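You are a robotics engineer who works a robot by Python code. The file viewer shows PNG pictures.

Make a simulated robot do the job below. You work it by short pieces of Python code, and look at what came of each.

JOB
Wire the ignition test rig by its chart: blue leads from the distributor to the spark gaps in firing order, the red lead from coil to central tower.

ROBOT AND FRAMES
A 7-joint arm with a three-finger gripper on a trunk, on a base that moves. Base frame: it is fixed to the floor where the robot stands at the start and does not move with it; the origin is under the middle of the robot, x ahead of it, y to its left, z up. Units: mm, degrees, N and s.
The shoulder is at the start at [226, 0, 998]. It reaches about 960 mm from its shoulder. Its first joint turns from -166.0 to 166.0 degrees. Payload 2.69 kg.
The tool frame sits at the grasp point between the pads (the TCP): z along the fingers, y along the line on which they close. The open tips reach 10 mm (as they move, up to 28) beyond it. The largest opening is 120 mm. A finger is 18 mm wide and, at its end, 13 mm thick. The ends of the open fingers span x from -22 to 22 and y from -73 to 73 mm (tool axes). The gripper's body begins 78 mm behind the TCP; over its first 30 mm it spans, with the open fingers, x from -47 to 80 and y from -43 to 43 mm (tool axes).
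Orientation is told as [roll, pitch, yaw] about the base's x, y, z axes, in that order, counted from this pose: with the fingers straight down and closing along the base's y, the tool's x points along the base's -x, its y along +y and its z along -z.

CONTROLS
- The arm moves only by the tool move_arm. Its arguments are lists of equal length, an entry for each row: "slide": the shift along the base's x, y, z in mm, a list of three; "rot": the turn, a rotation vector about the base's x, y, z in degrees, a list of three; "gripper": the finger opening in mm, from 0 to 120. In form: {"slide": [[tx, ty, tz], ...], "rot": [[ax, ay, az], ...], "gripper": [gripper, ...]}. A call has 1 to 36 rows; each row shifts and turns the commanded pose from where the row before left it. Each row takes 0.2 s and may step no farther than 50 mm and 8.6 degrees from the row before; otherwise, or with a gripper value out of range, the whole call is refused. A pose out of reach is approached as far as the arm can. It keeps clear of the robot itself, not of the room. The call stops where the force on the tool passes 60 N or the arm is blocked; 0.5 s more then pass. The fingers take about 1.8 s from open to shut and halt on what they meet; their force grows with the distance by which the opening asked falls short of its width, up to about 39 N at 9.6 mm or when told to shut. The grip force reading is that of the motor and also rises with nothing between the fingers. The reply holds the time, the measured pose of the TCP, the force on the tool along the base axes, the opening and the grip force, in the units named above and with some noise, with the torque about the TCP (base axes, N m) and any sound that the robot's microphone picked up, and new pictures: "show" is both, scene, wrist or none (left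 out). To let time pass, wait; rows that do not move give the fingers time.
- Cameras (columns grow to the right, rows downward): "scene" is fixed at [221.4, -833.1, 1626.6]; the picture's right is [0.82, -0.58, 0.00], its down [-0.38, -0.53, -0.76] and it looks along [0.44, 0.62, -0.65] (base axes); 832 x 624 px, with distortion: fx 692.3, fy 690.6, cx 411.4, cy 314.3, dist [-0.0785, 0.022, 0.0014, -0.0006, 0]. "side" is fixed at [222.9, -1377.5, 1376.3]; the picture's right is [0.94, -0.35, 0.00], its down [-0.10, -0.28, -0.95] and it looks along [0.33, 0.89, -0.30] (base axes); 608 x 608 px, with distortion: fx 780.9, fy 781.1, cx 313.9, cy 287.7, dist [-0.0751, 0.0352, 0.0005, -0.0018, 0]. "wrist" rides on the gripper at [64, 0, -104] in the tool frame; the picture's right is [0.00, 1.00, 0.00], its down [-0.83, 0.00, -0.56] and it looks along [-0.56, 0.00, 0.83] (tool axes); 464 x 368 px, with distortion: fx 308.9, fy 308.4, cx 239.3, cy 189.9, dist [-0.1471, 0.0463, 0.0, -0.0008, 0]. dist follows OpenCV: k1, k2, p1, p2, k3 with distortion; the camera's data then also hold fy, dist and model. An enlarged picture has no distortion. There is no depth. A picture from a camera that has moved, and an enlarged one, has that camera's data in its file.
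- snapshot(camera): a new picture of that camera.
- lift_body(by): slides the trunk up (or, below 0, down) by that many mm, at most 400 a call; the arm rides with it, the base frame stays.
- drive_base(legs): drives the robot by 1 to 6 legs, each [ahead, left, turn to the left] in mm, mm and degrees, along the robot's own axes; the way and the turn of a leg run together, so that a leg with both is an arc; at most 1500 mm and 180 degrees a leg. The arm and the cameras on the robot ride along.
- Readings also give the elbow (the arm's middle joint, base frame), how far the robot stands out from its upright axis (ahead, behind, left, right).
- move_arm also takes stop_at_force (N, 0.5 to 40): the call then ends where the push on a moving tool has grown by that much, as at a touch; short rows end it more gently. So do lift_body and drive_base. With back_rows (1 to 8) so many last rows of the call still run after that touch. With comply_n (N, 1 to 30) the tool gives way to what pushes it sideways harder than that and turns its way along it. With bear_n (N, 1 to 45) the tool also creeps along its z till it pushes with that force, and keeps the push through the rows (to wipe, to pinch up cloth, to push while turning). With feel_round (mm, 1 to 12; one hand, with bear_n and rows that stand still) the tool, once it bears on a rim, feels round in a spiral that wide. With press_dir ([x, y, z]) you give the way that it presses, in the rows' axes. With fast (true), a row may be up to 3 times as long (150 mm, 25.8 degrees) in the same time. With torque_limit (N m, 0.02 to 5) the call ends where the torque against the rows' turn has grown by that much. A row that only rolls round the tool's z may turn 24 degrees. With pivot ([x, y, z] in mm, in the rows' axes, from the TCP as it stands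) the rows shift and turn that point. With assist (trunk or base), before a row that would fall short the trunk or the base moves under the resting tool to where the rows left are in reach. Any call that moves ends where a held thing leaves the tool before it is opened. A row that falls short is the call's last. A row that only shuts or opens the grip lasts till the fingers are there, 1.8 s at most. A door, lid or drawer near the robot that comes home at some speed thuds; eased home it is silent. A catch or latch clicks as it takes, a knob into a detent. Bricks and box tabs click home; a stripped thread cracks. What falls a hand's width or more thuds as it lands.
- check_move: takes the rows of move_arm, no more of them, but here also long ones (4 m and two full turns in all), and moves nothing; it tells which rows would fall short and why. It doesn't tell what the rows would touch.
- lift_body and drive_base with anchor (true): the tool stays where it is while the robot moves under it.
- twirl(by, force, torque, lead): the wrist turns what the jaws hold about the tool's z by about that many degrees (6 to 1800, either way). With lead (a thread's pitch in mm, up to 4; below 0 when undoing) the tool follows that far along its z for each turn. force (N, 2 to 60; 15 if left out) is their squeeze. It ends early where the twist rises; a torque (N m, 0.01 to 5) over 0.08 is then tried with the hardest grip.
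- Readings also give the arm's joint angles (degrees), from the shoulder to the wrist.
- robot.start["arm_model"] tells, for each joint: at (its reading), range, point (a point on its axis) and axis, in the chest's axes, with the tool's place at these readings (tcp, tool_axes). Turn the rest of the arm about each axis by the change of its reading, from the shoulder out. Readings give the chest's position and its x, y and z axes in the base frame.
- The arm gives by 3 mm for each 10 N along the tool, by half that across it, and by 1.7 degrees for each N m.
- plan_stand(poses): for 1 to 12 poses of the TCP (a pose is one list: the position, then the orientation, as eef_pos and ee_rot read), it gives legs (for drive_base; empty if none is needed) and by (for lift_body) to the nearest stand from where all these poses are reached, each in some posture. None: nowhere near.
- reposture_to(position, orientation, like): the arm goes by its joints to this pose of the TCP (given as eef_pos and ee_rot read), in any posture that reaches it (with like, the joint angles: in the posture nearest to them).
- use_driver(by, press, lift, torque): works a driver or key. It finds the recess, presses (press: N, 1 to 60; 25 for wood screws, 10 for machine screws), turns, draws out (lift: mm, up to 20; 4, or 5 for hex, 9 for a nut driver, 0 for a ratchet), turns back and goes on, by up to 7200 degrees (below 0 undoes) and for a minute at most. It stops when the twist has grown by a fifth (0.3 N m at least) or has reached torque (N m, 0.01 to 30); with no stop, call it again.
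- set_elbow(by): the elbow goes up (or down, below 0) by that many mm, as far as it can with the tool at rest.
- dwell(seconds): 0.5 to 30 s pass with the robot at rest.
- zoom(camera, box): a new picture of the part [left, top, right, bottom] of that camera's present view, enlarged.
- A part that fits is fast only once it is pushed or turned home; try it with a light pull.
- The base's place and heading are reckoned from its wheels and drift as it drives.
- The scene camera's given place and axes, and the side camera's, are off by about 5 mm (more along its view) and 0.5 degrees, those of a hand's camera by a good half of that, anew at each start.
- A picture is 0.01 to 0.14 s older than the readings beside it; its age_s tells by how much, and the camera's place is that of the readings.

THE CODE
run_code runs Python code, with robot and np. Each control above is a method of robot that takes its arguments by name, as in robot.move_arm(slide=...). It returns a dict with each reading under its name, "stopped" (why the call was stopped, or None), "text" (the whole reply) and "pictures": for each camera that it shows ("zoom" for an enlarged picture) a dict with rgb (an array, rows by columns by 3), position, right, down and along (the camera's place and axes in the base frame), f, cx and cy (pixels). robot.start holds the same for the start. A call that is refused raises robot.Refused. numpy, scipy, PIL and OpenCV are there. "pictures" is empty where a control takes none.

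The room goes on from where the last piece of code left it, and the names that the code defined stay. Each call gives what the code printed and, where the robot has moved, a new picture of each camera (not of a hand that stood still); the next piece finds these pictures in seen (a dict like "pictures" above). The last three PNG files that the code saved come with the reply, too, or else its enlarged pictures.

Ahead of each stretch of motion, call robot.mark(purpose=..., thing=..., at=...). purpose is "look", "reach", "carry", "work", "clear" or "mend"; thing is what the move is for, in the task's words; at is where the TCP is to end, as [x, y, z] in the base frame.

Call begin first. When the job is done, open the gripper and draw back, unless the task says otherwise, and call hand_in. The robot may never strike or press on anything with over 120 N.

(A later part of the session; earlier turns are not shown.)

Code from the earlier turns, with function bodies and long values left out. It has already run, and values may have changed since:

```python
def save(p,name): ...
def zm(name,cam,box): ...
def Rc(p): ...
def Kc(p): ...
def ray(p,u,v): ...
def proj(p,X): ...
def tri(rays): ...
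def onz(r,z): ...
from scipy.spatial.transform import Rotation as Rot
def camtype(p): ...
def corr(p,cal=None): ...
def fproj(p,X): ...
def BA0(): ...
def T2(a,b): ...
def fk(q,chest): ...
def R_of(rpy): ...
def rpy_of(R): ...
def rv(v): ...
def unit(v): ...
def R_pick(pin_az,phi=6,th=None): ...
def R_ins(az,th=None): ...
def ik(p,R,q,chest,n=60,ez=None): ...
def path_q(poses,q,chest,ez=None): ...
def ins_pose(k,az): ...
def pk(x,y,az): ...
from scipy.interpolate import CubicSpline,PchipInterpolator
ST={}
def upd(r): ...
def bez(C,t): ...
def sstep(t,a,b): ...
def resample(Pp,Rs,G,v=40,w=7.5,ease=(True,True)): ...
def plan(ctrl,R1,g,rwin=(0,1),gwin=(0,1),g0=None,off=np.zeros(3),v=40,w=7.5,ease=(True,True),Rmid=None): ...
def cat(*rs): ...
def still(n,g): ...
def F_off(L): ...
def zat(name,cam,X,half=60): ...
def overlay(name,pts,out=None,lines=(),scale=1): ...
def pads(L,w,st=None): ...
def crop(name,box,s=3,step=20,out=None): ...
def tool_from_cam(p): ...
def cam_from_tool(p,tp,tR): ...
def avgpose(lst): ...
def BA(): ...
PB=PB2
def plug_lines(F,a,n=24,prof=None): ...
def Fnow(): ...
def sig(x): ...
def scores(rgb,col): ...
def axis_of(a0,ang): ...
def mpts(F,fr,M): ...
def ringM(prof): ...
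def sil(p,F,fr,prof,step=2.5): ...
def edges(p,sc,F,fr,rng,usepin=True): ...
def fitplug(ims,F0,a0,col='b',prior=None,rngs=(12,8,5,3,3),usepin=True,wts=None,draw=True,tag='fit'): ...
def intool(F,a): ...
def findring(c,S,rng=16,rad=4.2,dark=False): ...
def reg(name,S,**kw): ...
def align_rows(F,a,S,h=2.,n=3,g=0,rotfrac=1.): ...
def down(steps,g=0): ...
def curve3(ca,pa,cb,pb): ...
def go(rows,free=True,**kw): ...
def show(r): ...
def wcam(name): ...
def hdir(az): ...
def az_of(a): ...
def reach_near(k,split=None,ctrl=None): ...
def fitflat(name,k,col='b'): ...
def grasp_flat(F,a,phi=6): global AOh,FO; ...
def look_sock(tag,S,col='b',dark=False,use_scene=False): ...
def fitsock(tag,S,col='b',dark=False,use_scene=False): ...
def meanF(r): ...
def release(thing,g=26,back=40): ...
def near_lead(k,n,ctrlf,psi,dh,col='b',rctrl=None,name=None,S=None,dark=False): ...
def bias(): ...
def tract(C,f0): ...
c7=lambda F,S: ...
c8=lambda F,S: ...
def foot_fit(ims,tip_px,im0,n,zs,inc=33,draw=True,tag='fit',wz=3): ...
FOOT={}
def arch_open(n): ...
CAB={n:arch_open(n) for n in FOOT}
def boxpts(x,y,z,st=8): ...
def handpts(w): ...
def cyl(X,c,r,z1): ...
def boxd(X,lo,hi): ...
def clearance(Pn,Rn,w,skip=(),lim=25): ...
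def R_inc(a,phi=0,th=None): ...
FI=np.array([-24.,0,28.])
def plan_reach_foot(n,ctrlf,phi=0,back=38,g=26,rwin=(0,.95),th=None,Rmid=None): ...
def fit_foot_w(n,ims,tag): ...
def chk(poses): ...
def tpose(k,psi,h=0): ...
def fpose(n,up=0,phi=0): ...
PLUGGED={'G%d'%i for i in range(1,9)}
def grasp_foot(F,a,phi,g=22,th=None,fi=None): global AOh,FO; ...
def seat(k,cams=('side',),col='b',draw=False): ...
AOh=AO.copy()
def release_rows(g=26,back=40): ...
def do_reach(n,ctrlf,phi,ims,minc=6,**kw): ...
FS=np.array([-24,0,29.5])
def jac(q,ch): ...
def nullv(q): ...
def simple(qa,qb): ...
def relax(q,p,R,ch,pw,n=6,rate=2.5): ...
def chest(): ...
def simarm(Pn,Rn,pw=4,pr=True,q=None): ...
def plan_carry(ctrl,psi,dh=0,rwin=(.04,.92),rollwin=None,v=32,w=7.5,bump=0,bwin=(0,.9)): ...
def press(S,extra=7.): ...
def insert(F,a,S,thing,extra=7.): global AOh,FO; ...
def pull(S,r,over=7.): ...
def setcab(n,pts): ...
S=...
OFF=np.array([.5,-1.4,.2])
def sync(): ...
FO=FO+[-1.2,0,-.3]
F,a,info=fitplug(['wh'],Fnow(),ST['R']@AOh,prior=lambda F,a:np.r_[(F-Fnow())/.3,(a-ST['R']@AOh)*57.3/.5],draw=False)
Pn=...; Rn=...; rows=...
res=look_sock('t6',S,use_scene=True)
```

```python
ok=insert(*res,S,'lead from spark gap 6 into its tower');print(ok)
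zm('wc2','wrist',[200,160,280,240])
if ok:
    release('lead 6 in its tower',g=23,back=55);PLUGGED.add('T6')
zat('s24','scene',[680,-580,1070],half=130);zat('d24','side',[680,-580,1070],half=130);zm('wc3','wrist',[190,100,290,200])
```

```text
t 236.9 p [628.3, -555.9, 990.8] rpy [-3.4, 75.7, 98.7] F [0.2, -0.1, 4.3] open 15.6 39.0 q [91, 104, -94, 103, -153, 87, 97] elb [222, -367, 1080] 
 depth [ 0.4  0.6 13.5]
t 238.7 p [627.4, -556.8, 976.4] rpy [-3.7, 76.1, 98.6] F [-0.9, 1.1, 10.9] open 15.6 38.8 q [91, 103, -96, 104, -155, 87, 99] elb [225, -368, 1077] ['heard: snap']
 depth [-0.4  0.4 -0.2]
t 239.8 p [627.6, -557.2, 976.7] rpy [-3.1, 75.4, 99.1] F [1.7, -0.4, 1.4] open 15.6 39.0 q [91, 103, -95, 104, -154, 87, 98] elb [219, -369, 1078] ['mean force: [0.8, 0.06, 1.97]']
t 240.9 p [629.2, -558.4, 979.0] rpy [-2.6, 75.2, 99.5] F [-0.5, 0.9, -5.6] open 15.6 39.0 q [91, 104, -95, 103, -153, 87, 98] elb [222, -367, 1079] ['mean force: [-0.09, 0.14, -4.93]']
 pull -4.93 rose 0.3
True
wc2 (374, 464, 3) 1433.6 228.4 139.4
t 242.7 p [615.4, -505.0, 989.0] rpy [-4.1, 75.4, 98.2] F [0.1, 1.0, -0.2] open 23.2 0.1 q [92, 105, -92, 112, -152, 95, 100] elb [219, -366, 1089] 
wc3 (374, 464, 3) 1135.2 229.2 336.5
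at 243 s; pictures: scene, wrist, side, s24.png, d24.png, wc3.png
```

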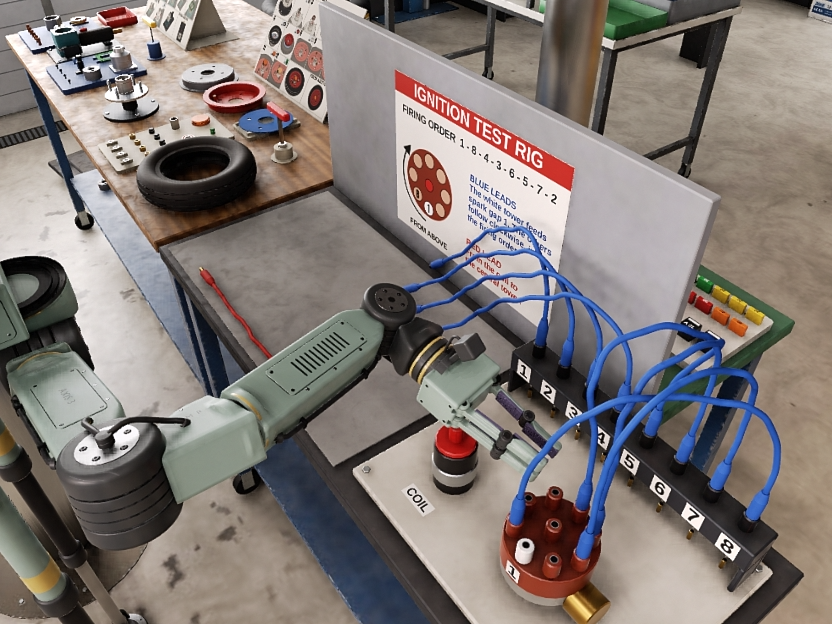

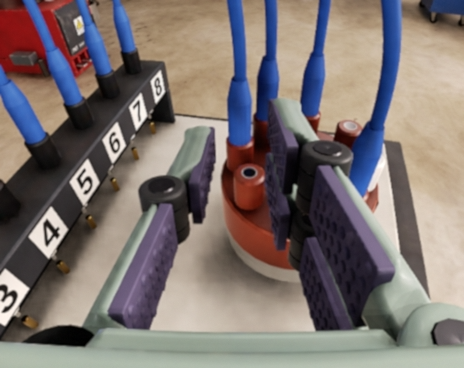

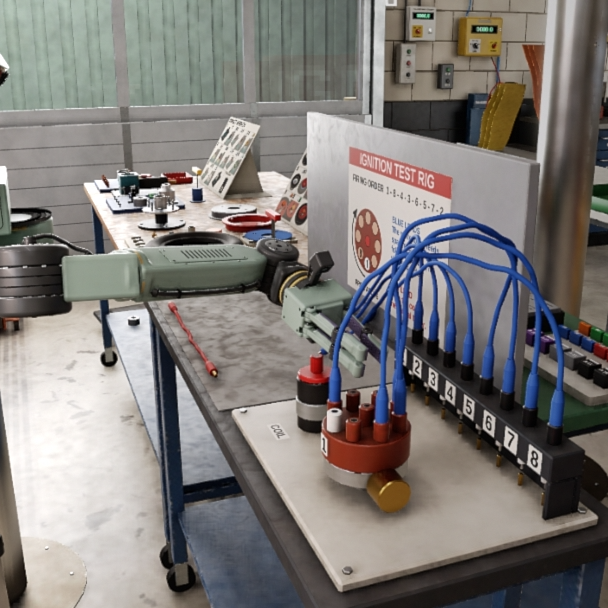

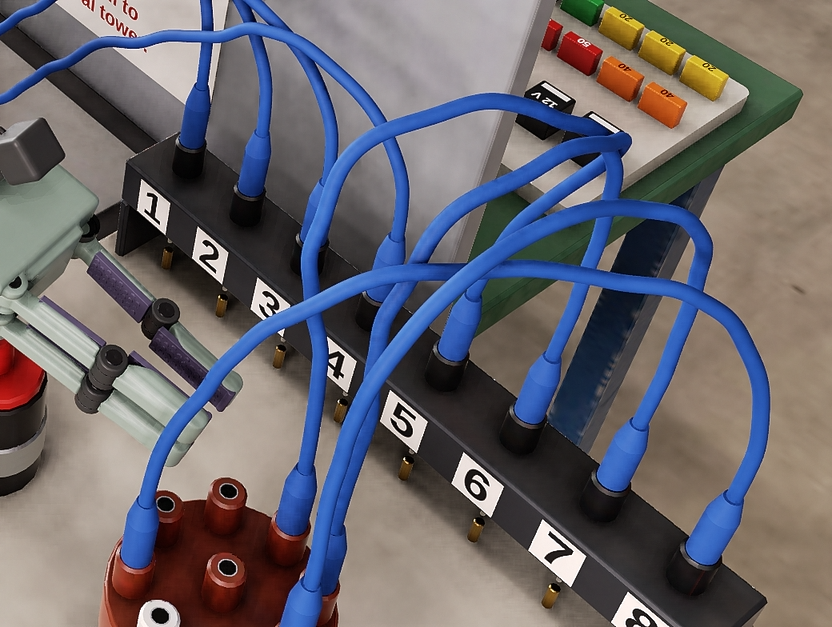

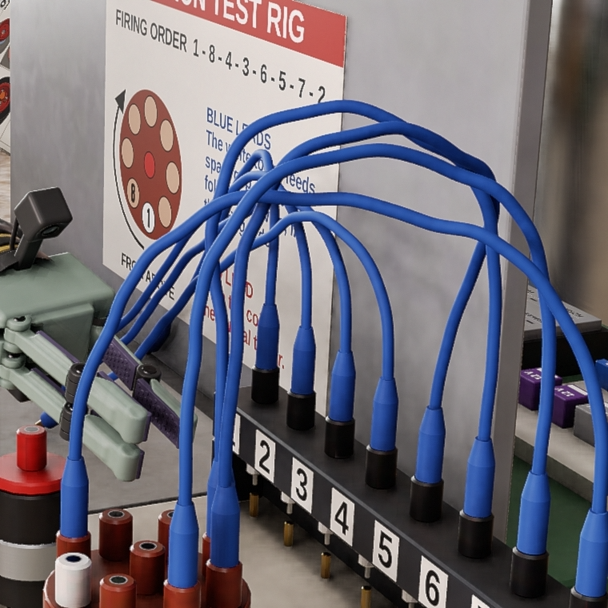

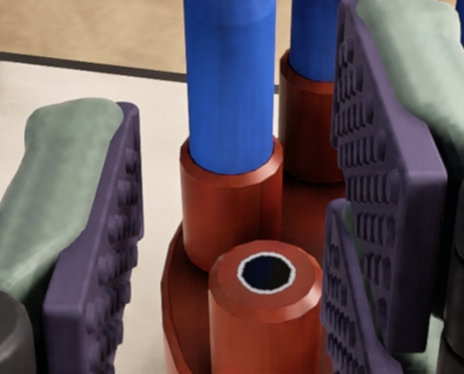

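```python
curve3('s24',[(305,465),(318,380),(312,280),(325,200),(370,138),(430,115),(490,101),(560,116),(608,140),(604,210),(575,300)],'d24',[(216,470),(222,380),(218,300),(212,230),(228,165),(270,122),(330,106),(400,127),(460,158),(488,200),(492,300),(483,435)])
zat('s28','scene',[745,-70,850],half=45);zat('d28','side',[745,-70,850],half=40)
for n in(3,4):
  for phi in(0,8,15):
    F,a=FOOT[n];Rp=R_inc(a,phi);print(n,phi,end=' ');clearance(np.array([F-Rp@FI,F-Rp@FI-38*Rp[:,2]]),Rot.from_matrix([Rp]*2),22,skip=(n,6))
```

```text
(305, 465) [[632.0, -580.0, 993.0]]
(318, 380) [[635.0, -574.0, 1047.0]]
(312, 280) [[637.0, -557.0, 1097.0]]
(325, 200) [[645.0, -548.0, 1134.0]]
(370, 138) [[665.0, -550.0, 1160.0]]
(430, 115) [[684.0, -562.0, 1172.0], [909.0, -431.0, 954.0]]
(490, 101) [[711.0, -571.0, 1172.0], [862.0, -491.0, 1035.0]]
(560, 116) [[740.0, -587.0, 1160.0], [812.0, -554.0, 1097.0]]
(608, 140) [[760.0, -601.0, 1146.0], [778.0, -594.0, 1130.0]]
(604, 210) [[684.0, -642.0, 1183.0], [778.0, -604.0, 1094.0]]
(575, 300) [[623.0, -670.0, 1198.0], [782.0, -605.0, 1031.0]]
3 0 near: {'table': (16.2, 'tips', 0.0), 'lead2': (0.9, 'tips', 0.5)}
3 8 near: {'table': (13.6, 'tips', 0.0), 'lead2': (3.9, 'tips', 0.0)}
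3 15 near: {'table': (11.3, 'tips', 0.0), 'lead2': (6.1, 'tips', 0.0)}
4 0 near: {'table': (16.4, 'tips', 0.0), 'lead3': (7.1, 'tips', 0.5)}
4 8 near: {'table': (13.7, 'tips', 0.0), 'lead3': (10.0, 'tips', 0.5)}
4 15 near: {'table': (11.4, 'tips', 0.0), 'lead3': (12.0, 'tips', 0.0)}
at 243 s; pictures: s28.png, d28.png
```

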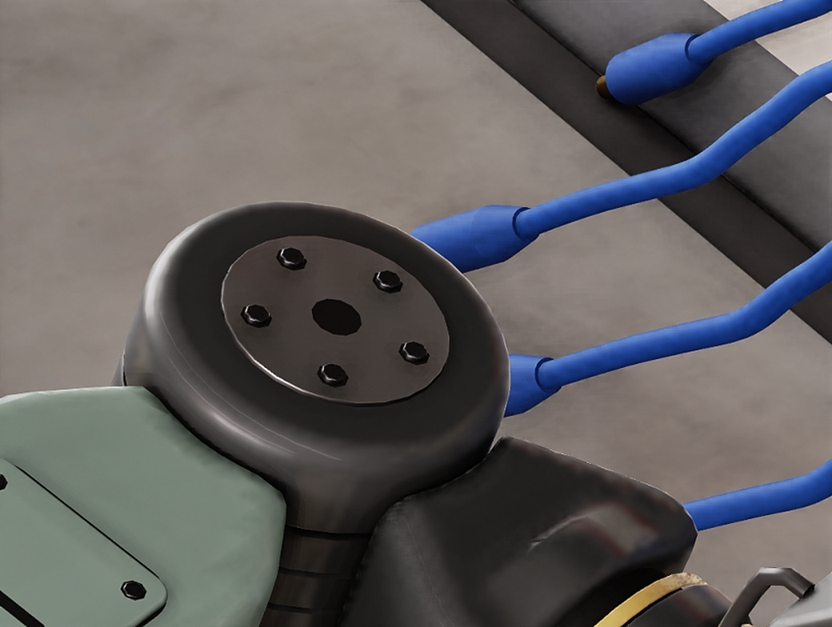

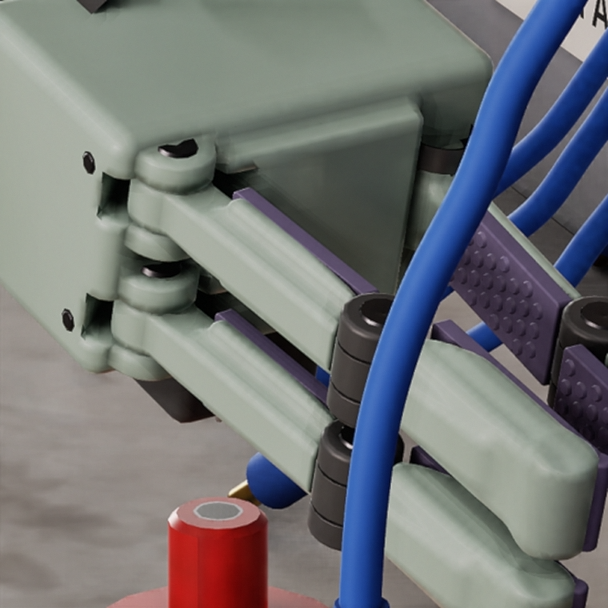

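```python
setcab(6,[[635,-580,985],[635,-574,1047],[637,-557,1097],[645,-548,1134],[665,-550,1160],[684,-562,1172],[711,-571,1172],[740,-587,1160],[765,-598,1140],[778,-604,1094],[782,-605,1031],[782,-605,985]])
c3=lambda F0,h,u:[F0+[-5,130,60],[650,-150,1030],h+u*90,h]
rows,Pn,Rn=plan_reach_foot(3,c3,phi=14,g=24,rwin=(0,.7));o=simarm(Pn,Rn)
if o[:,-1].min()>30 and np.abs(o[:,5]).max()<110:
    res=do_reach(3,c3,14,['s26'],rwin=(0,.7),minc=4)
```

```text
15 every row is in reach tool z [ 31.4 -32.4 -89.2]
near: {'T3': (22.9, 'tips', 0.0), 'T4': (15.6, 'tips', 0.0), 'coil': (19.3, 'body', 0.0), 'lead2': (14.7, 'tips', 15.0)}
[[  92  103  -91  112 -153   95   98  217 -368 1078   78]
 [  90  111  -86  119 -138  101  103  232 -350 1130  164]
 [  84  118  -75  118 -108  101  107  260 -323 1177  249]
 [  74  117  -72  113  -89   98  112  312 -310 1173  249]
 [  59  113  -80  111  -91   95  123  393 -280 1146  225]
 [  56  109  -86  110  -97   92  124  412 -279 1119  196]]
[  56  109  -86  110  -97   92  124  412 -279 1119  196]
15 every row is in reach tool z [ 31.4 -32.4 -89.2]
near: {'T3': (22.9, 'tips', 0.0), 'T4': (15.6, 'tips', 0.0), 'coil': (19.3, 'body', 0.0), 'lead2': (14.7, 'tips', 15.0)}
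near: {}
t 246.1 p [726.3, -80.4, 903.7] rpy [-11.7, 24.4, 106.8] F [0.9, 0.6, 0.5] open 23.2 0.1 q [55, 103, -82, 110, -102, 99, 124] elb [424, -283, 1083] 
wf3 (374, 464, 3) 694.1 230.0 328.0
foot 3 F [739.7 -86.4 836.8] diff [-0.8 -1.5  1.1] pin az 103.5 incl 38.9 {'n': [179, 93], 'med': 0.42}
near: {'table': (12.8, 'tips', 1.0), 'lead2': (6.4, 'tips', 1.0)}
at 246 s; pictures: scene, wrist, side, wf3.png, fit.png
```

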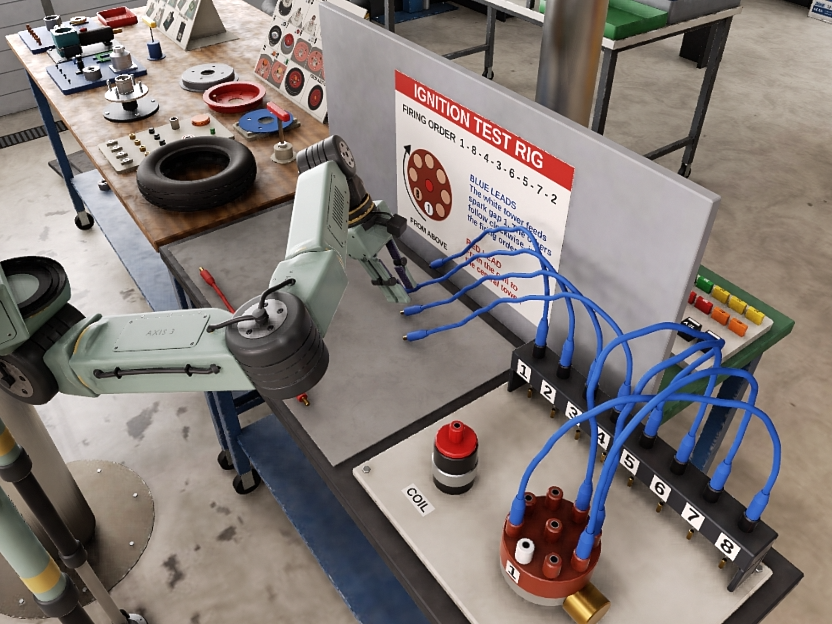

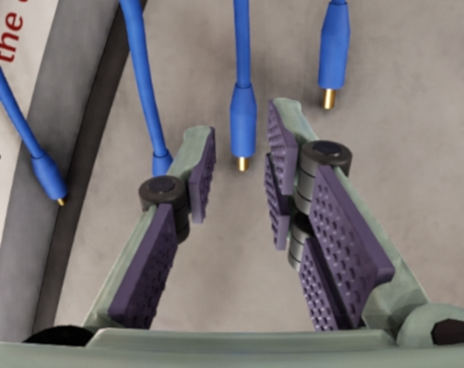

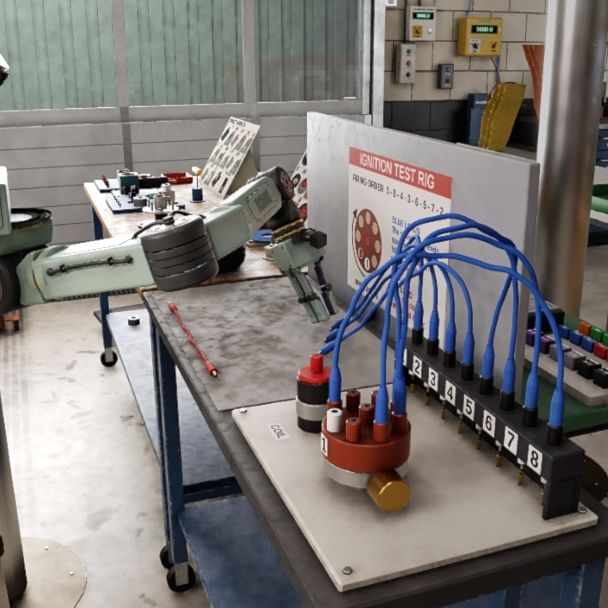

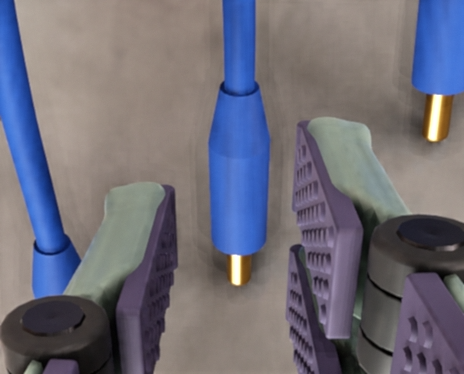

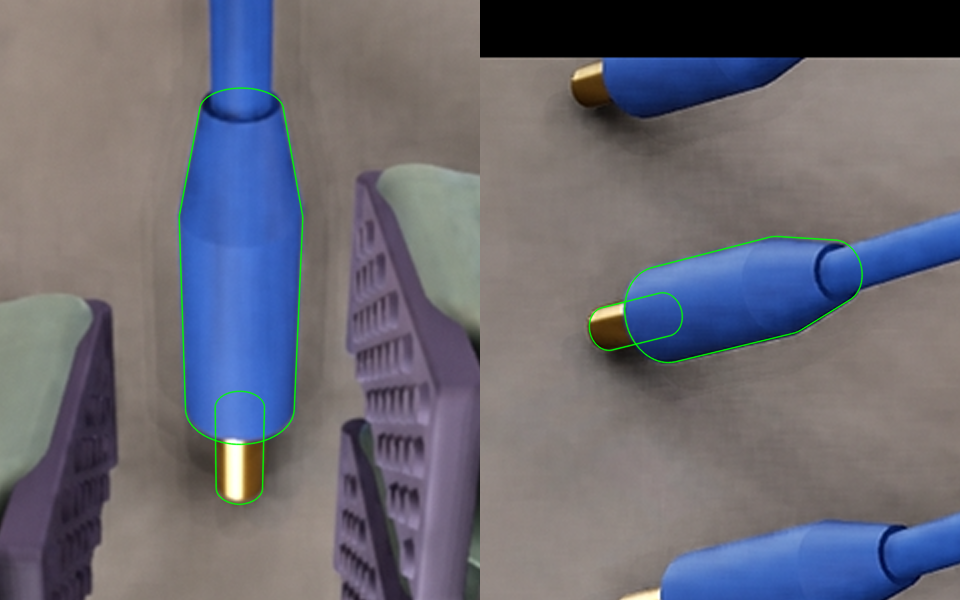

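```python
r=grasp_foot(*res,14,fi=FS)
S=PB['T3']
rows,Pn,Rn=plan_carry([Fnow()+[-25,10,160],[670,-180,1100],[625,-400,1080],S+[-18,55,55],S+[-5,12,42],S+[0,0,27]],-68,0,rwin=(.05,.7),rollwin=(.45,.9),v=30,bump=12)
print((Pn+Rn.apply(FO)).round(0)[::2]);clearance(Pn,Rn,15,skip=(3,));o=simarm(Pn,Rn)
Re=Rn[-1].as_matrix();clearance(np.array([Pn[-1],Pn[-1]-[0,0,27]]),Rot.from_matrix([Re]*2),22,skip=(3,'T3'))
```

```text
t 248.8 p [737.9, -97.1, 872.7] rpy [-11.8, 24.2, 107.6] F [-0.4, 0.1, -0.7] open 14.9 38.7 q [56, 100, -85, 109, -105, 96, 122] elb [420, -291, 1066] ['mean force: [0.0, 0.15, -0.02]']
in hand (array([-24.4,   0.6,  29.7]), 'tilt 15.2 side 0.3')
23 roll -6 every row is in reach
[[ 741.  -86.  837.]
 [ 735.  -86.  868.]
 [ 723.  -97.  924.]
 [ 707. -125.  973.]
 [ 690. -169. 1011.]
 [ 673. -223. 1035.]
 [ 656. -283. 1045.]
 [ 642. -344. 1045.]
 [ 629. -405. 1035.]
 [ 620. -465. 1017.]
 [ 617. -520.  992.]
 [ 621. -547.  975.]]
near: {'table': (15.3, 'tips', 0.0), 'lead2': (7.6, 'tips', 1.5), 'lead6': (21.5, 'tips', 23.0), 'lead8': (23.3, 'links', 23.0)}
[[  57  105  -88  109 -102   91  122  416 -286 1091  170]
 [  59  111  -83  109  -96   93  120  398 -285 1129  207]
 [  66  116  -74  112  -95   96  114  356 -295 1162  242]
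 [  78  116  -66  118 -101   96  104  290 -320 1169  249]
 [  91  111  -63  124 -112   92   92  222 -345 1144  249]
 [  99  104  -67  127 -129   88   83  173 -362 1100  240]
 [ 101   98  -75  125 -149   87   81  158 -371 1055  166]
 [  99   96  -82  115 -156   86   84  172 -374 1041   97]]
[  99   95  -83  113 -157   84   83  173 -375 1032   82]
near: {'T8': (21.4, 'links', 1.0), 'lead8': (20.5, 'links', 0.0), 'lead6': (23.0, 'tips', 0.0), 'T4': (6.2, 'tips', 1.0), 'T6': (21.1, 'tips', 1.0), 'TC': (16.0, 'tips', 1.0), 'coil': (13.2, 'body', 1.0)}
at 249 s; pictures: scene, wrist, side
```

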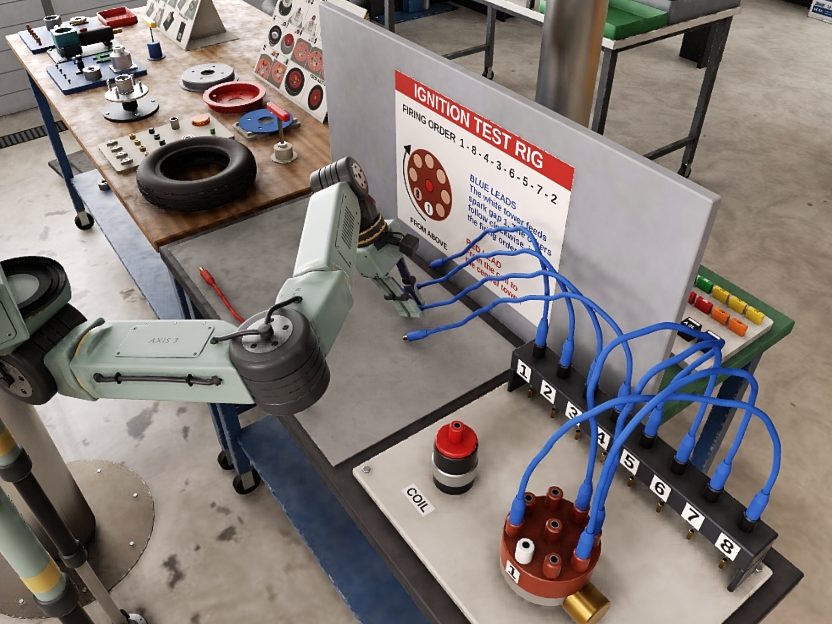

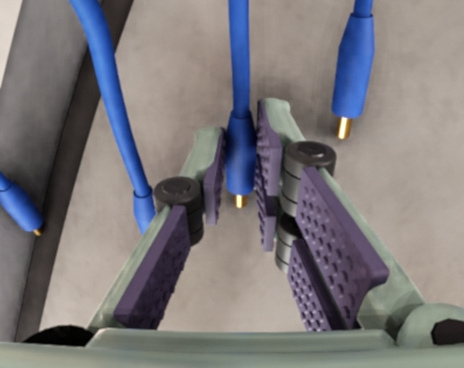

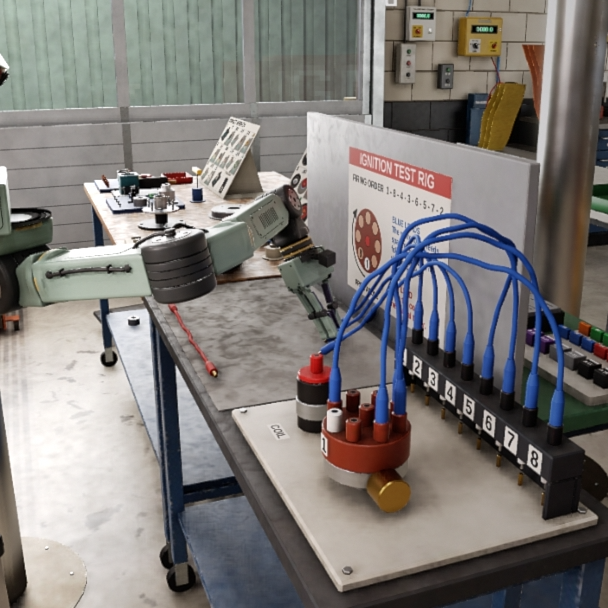

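```python
robot.mark(purpose='carry',thing='lead from spark gap 3 to its distributor tower',at=(Pn[-1]-[0,0,27]).tolist())
r=go(rows)
res=look_sock('t3',S,use_scene=True)
```

```text
t 253.7 p [611.3, -527.7, 1003.0] rpy [0.1, 75.0, 111.9] F [0.2, 0.1, -0.1] open 14.9 39.0 q [100, 101, -87, 114, -154, 82, 90] elb [172, -369, 1066] 
wt3 (374, 464, 3) 706.9 230.1 222.4
wrist ring [230.3 281.3] shift [1.1 0.3 0.1] 99
wrist+grasp (array([-24.3,  -0.8,  29.8]), 'tilt 13.1 side 0.4') [-0.7  0.3 11. ] [ 0.5 -1.9 57.3] {'n': [135], 'med': 0.48}
both (array([-25.3,  -1.4,  30.9]), 'tilt 14.6 side -0.8') tip-socket [ 0.  -0.7  9.7] lean [ 1.1 -0.1 57.3] {'n': [129, 161, 148], 'med': 0.64}
at 254 s; pictures: scene, wrist, side, dt3.png, st3.png, fit.png
```

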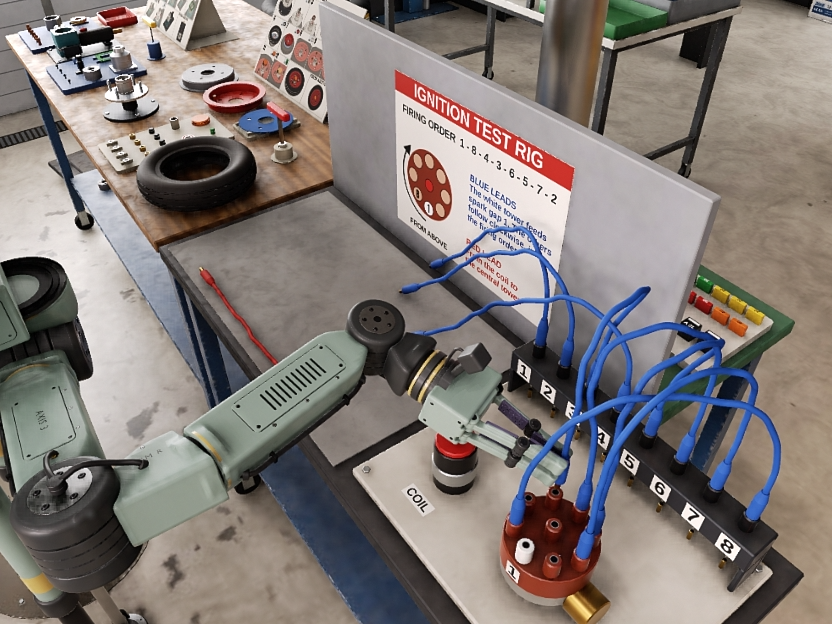

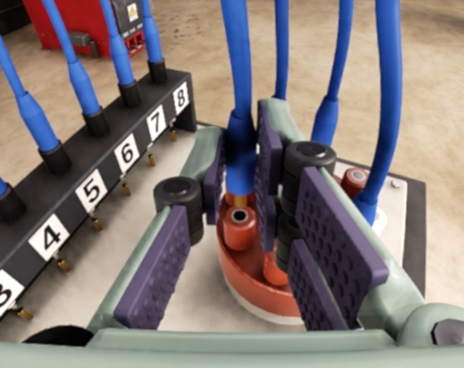

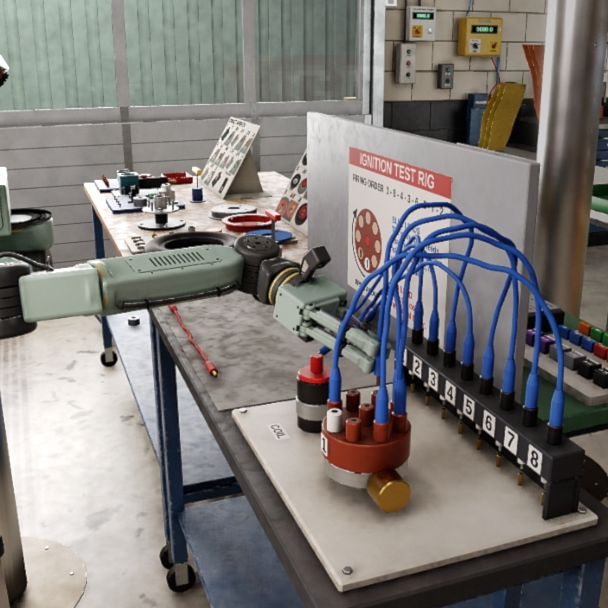

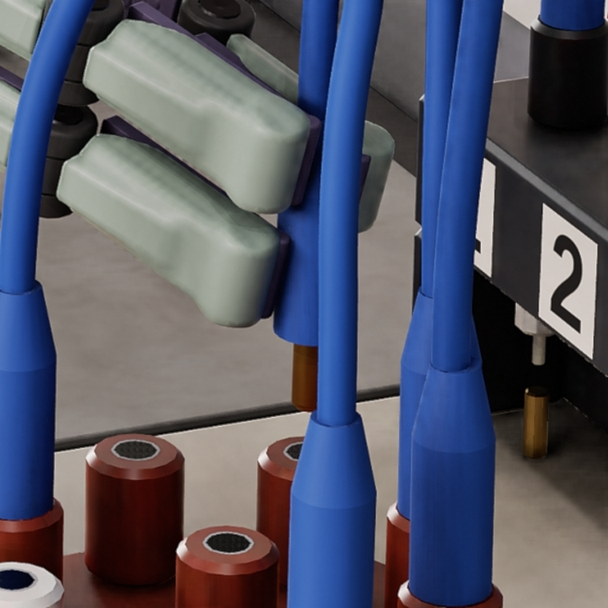

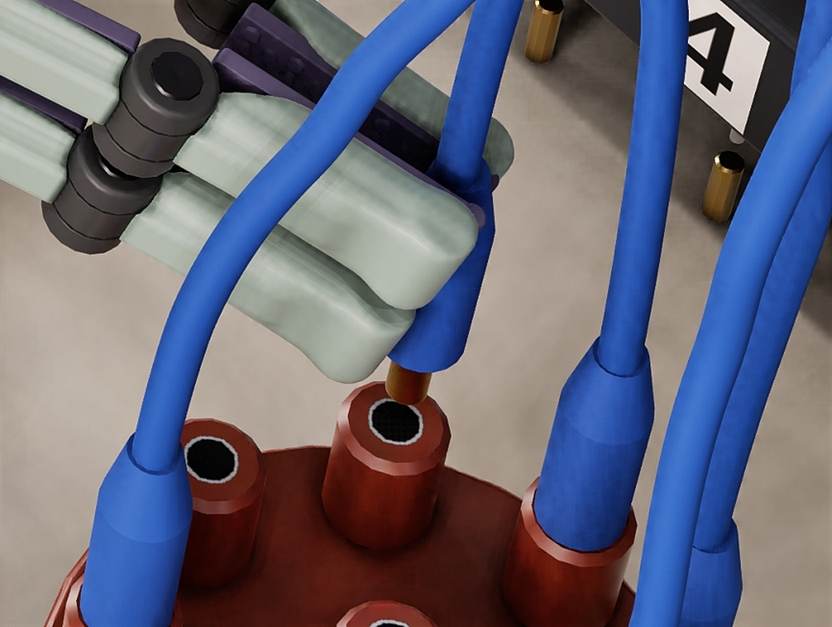

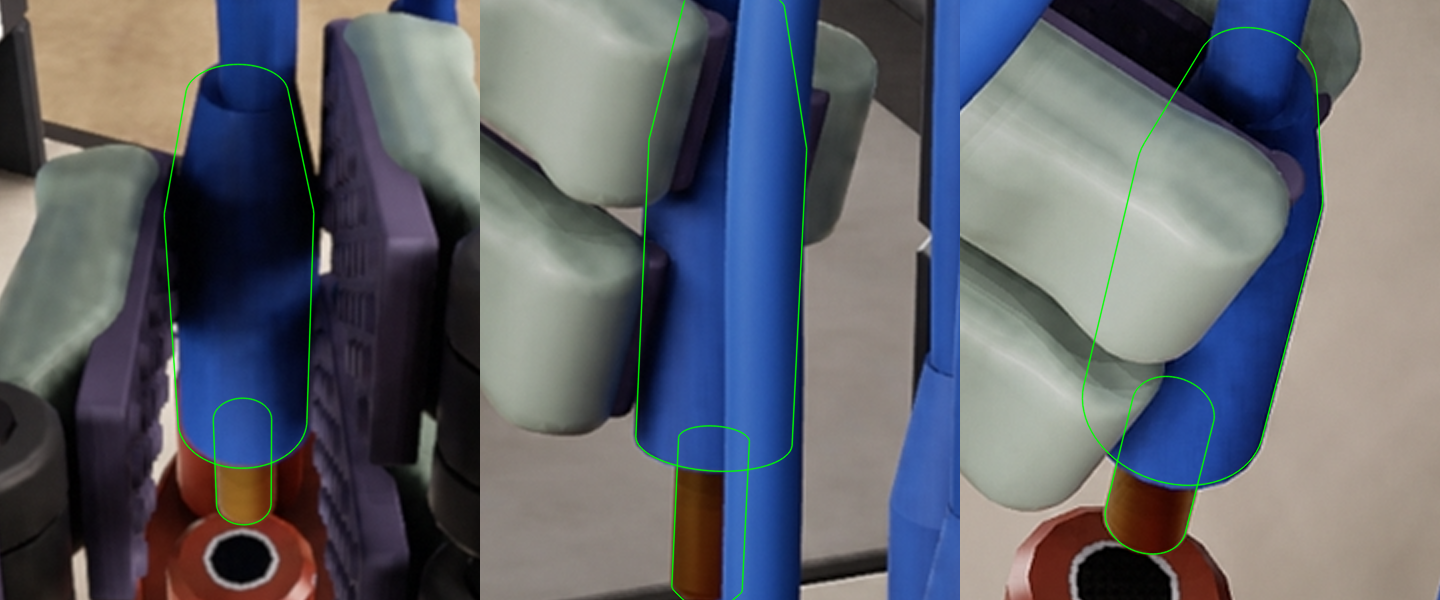

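```python
F,a=res;tip=F-16*a;a=unit(a*[.3,1,1]);F=tip+16*a
ok=insert(F,a,S,'lead from spark gap 3 into its tower');print(ok)
zm('wc2','wrist',[200,160,280,240])
if ok:
    release('lead 3 in its tower',g=23,back=55);PLUGGED.add('T3')
zat('s24','scene',[680,-520,1070],half=130);zat('d24','side',[680,-560,1070],half=130);zm('wc3','wrist',[190,100,290,200])
```

```text
t 255.7 p [612.6, -526.6, 988.6] rpy [-0.2, 75.1, 111.7] F [0.3, -0.6, 2.4] open 14.9 38.6 q [100, 100, -88, 114, -156, 82, 90] elb [172, -369, 1061] 
 depth [ 0.9  0.5 11.3]
t 257.5 p [611.9, -524.4, 976.5] rpy [-0.8, 76.0, 110.9] F [-1.4, -0.1, 11.5] open 14.9 38.9 q [99, 99, -90, 115, -158, 82, 92] elb [170, -372, 1054] ['heard: snap']
 depth [ 0.1  1.7 -0.6]
t 258.6 p [612.1, -524.8, 976.8] rpy [-0.8, 75.2, 111.1] F [0.6, -1.9, -0.1] open 14.9 38.6 q [100, 99, -90, 114, -157, 82, 92] elb [170, -370, 1051] ['mean force: [-0.16, -0.11, 0.61]']
t 259.7 p [611.5, -526.8, 978.1] rpy [-0.6, 74.6, 111.4] F [-0.9, 0.5, -6.6] open 14.9 38.8 q [100, 99, -90, 114, -156, 82, 91] elb [168, -373, 1057] ['mean force: [-0.61, 0.05, -4.94]']
 pull -4.94 rose 0.8
True
wc2 (374, 464, 3) 1433.6 228.4 139.4
t 261.4 p [592.0, -475.5, 987.7] rpy [-1.8, 75.1, 110.3] F [0.4, 0.4, -0.9] open 22.6 0.0 q [101, 100, -88, 124, -155, 89, 94] elb [162, -368, 1066] 
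wc3 (374, 464, 3) 1135.2 229.2 336.5
at 261 s; pictures: scene, wrist, side, s24.png, d24.png, wc3.png
```

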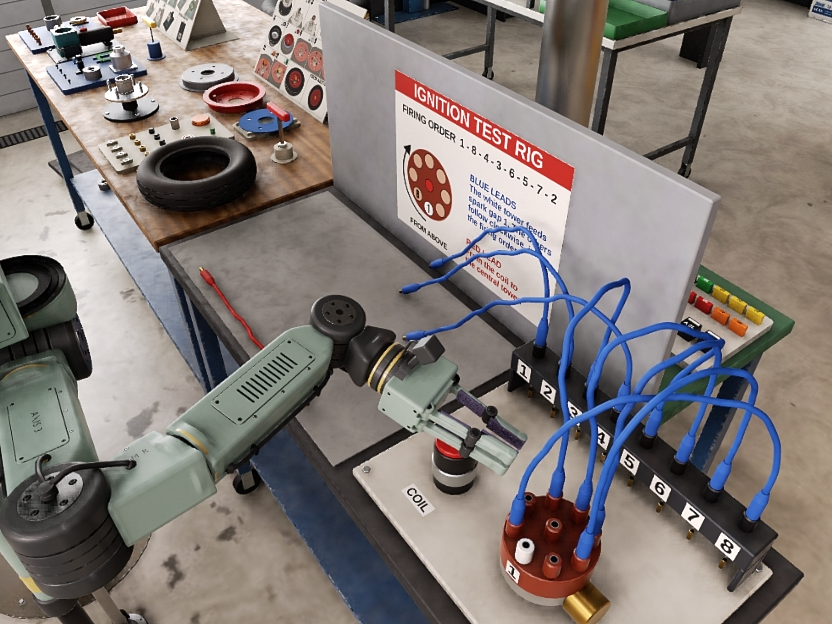

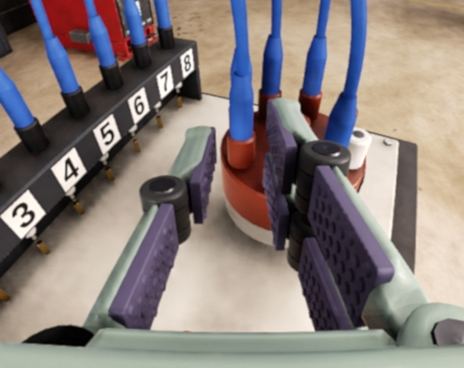

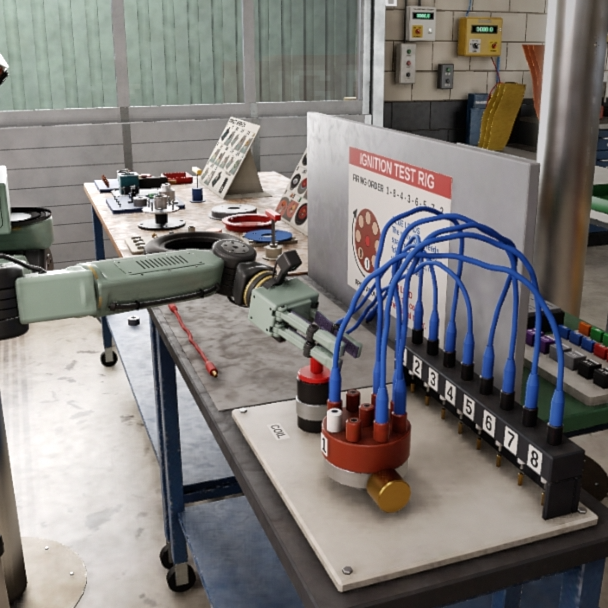

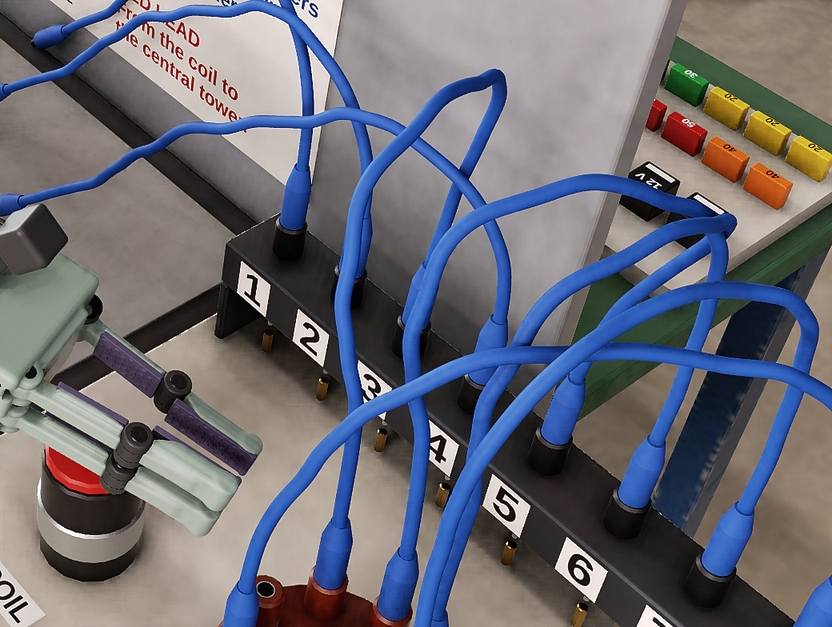

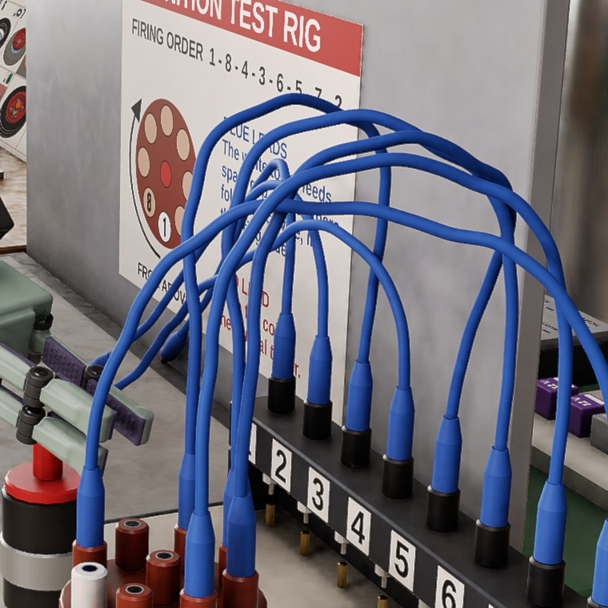

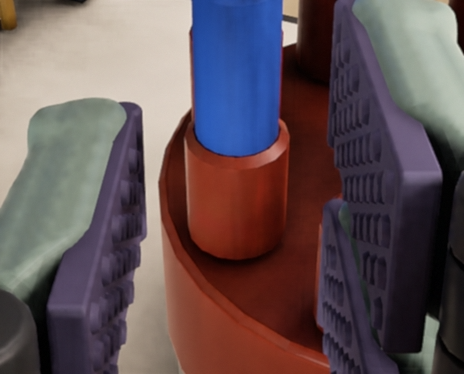

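```python
import inspect
print(ST['p'], ST['g'])
print({k:(np.round(v,1) if not isinstance(v,(tuple,list,dict)) else v) for k,v in FOOT.items()})
s=robot.snapshot(camera='scene')
from PIL import Image
Image.fromarray(s['pictures']['scene']['rgb']).save('sc.png')
s=robot.snapshot(camera='side')
Image.fromarray(s['pictures']['side']['rgb']).save('sd.png')
```

```text
[ 592.4 -477.1  987.4] 22.6
{8: (array([ 550.5, -464.4,  843.8]), array([ 0.8, -0.1,  0.6])), 7: (array([ 633.9, -309.9,  839. ]), array([ 0.3, -0.7,  0.7])), 6: (array([ 651. , -256.2,  835.1]), array([ 0.4, -0.7,  0.6])), 5: (array([ 675.5, -197.5,  834.5]), array([ 0.3, -0.7,  0.6])), 4: (array([ 707.4, -140.9,  835.8]), array([ 0.3, -0.7,  0.6])), 3: (array([739.7, -86.4, 836.8]), array([ 0.2, -0.8,  0.6])), 2: (array([771.8, -34.8, 835.6]), array([ 0.1, -0.8,  0.6]))}
at 261 s; pictures: sc.png, sd.png
```

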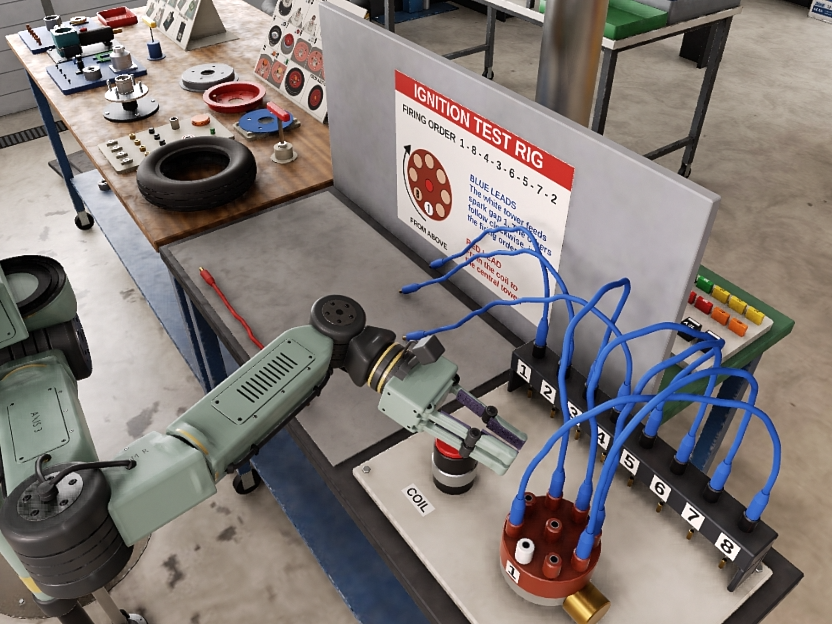

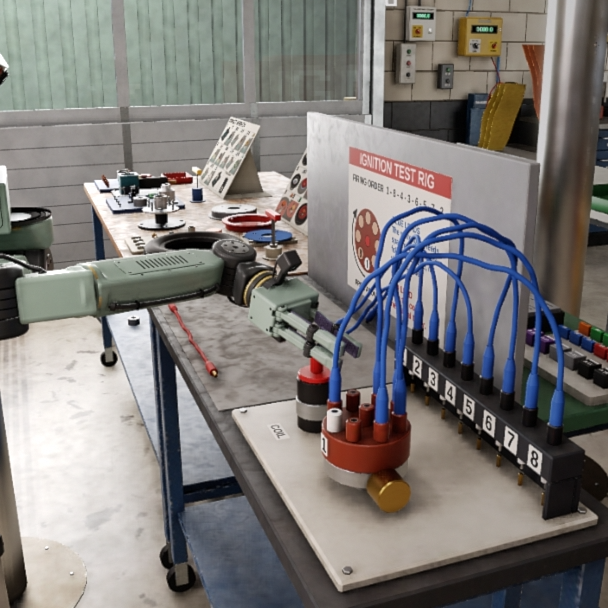

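```python
zm('s27','scene',[480,240,800,560]);zm('d27','side',[300,180,580,460])
zat('s28','scene',FOOT[4][0],half=45)
```

```text
s27 (627, 832, 3) 1313.0 -7.0 145.6
d27 (608, 608, 3) 1674.0 29.7 233.7
at 261 s; pictures: s27.png, d27.png, s28.png
```

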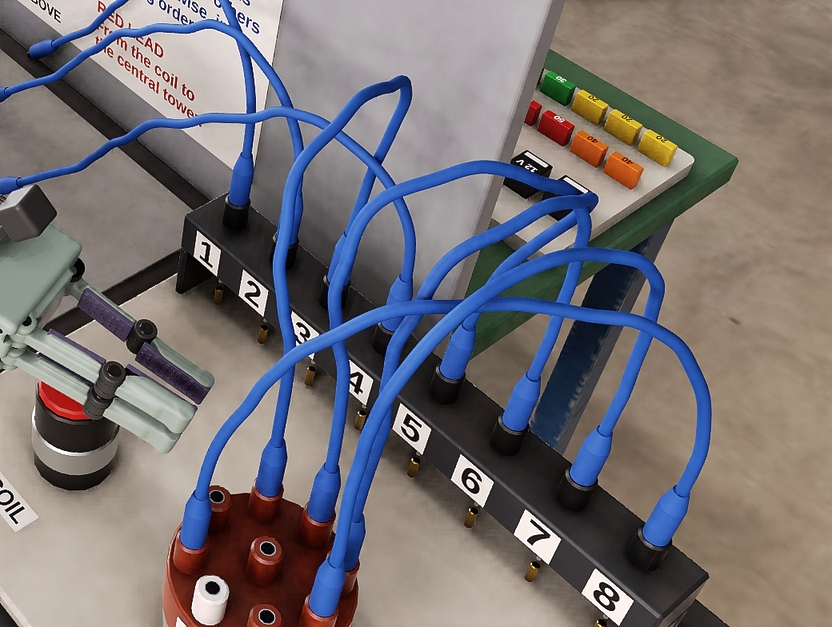

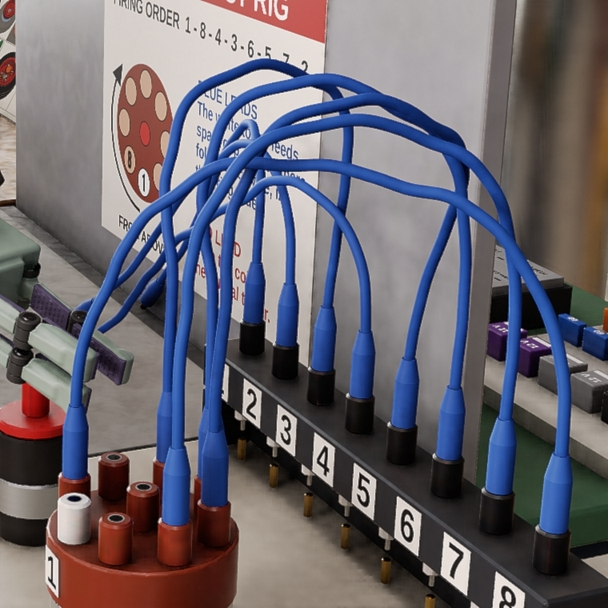

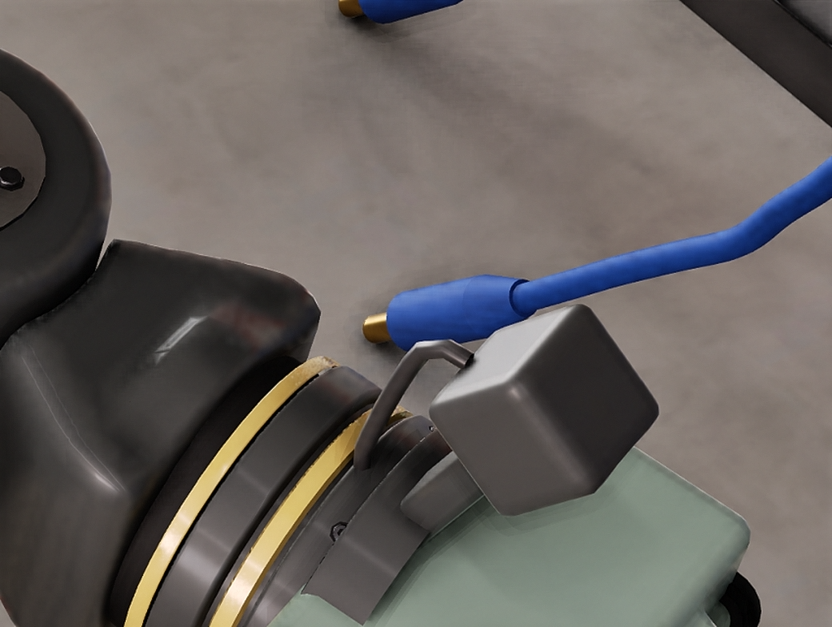

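```python
curve3('s27',[(275,445),(287,380),(283,300),(283,230),(297,170),(335,125),(365,95),(400,82),(404,100),(385,135),(362,185),(340,240)],'d27',[(165,395),(170,320),(170,250),(167,190),(178,125),(215,85),(262,65),(310,75),(340,105),(346,150),(340,220),(328,305)])
F,a=foot_fit(['s28'],(365,328),'s28',4,822.7,inc=38)
print(FOOT[4])
for n in CAB: print(n, CAB[n][::10].round(0).tolist())
```

```text
(275, 445) [[619.0, -550.0, 988.0]]
(287, 380) [[622.0, -546.0, 1042.0]]
(283, 300) [[629.0, -528.0, 1086.0]]
(283, 230) [[637.0, -513.0, 1123.0]]
(297, 170) [[655.0, -501.0, 1148.0]]
(335, 125) [[683.0, -498.0, 1164.0], [826.0, -395.0, 1023.0]]
(365, 95) [[713.0, -491.0, 1166.0], [811.0, -424.0, 1076.0]]
(400, 82) [[755.0, -483.0, 1150.0], [775.0, -470.0, 1133.0]]
(404, 100) [[732.0, -504.0, 1162.0], [775.0, -476.0, 1123.0]]
(385, 135) [[686.0, -527.0, 1175.0], [787.0, -461.0, 1079.0]]
(362, 185) [[651.0, -544.0, 1171.0], [791.0, -451.0, 1027.0]]
(340, 240) [[624.0, -558.0, 1160.0]]
4 F [ 705.5 -140.8  835.6] tip [ 702.8 -128.8  825.4] pin az 102.8 incl 39.7 {'n': [90], 'med': 0.23}
(array([ 707.4, -140.9,  835.8]), array([ 0.3, -0.7,  0.6]))
8 [[561.0, -549.0, 985.0], [565.0, -551.0, 1018.0], [586.0, -560.0, 1089.0], [619.0, -577.0, 1126.0], [656.0, -604.0, 1141.0], [704.0, -638.0, 1134.0], [748.0, -668.0, 1119.0], [777.0, -696.0, 1054.0]]
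7 [[592.0, -623.0, 985.0], [595.0, -619.0, 1020.0], [603.0, -615.0, 1098.0], [628.0, -620.0, 1149.0], [673.0, -627.0, 1165.0], [722.0, -635.0, 1155.0], [761.0, -650.0, 1133.0], [779.0, -654.0, 1083.0]]
6 [[635.0, -580.0, 985.0], [635.0, -571.0, 1060.0], [640.0, -551.0, 1116.0], [659.0, -549.0, 1154.0], [683.0, -561.0, 1172.0], [716.0, -573.0, 1171.0], [751.0, -592.0, 1153.0], [775.0, -603.0, 1113.0], [782.0, -605.0, 1037.0]]
5 [[623.0, -610.0, 985.0], [622.0, -609.0, 1021.0], [628.0, -589.0, 1094.0], [639.0, -577.0, 1138.0], [663.0, -576.0, 1162.0], [701.0, -580.0, 1171.0], [758.0, -578.0, 1150.0], [779.0, -573.0, 1108.0], [785.0, -561.0, 1045.0]]
4 [[703.0, -129.0, 825.0], [720.0, -209.0, 886.0], [733.0, -273.0, 953.0], [748.0, -343.0, 1021.0], [763.0, -414.0, 1057.0], [775.0, -475.0, 1047.0], [781.0, -502.0, 1003.0]]
3 [[738.0, -73.0, 825.0], [747.0, -154.0, 886.0], [755.0, -219.0, 953.0], [763.0, -291.0, 1021.0], [771.0, -363.0, 1057.0], [779.0, -425.0, 1047.0], [782.0, -452.0, 1003.0]]
2 [[770.0, -23.0, 825.0], [772.0, -104.0, 886.0], [775.0, -169.0, 953.0], [777.0, -240.0, 1021.0], [779.0, -313.0, 1057.0], [781.0, -374.0, 1047.0], [782.0, -402.0, 1003.0]]
1 [[861.0, 10.0, 821.0], [859.0, -53.0, 878.0], [855.0, -112.0, 942.0], [853.0, -151.0, 993.0], [834.0, -216.0, 1044.0], [811.0, -290.0, 1063.0], [788.0, -348.0, 1037.0]]
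at 261 s; pictures: fit.png
```

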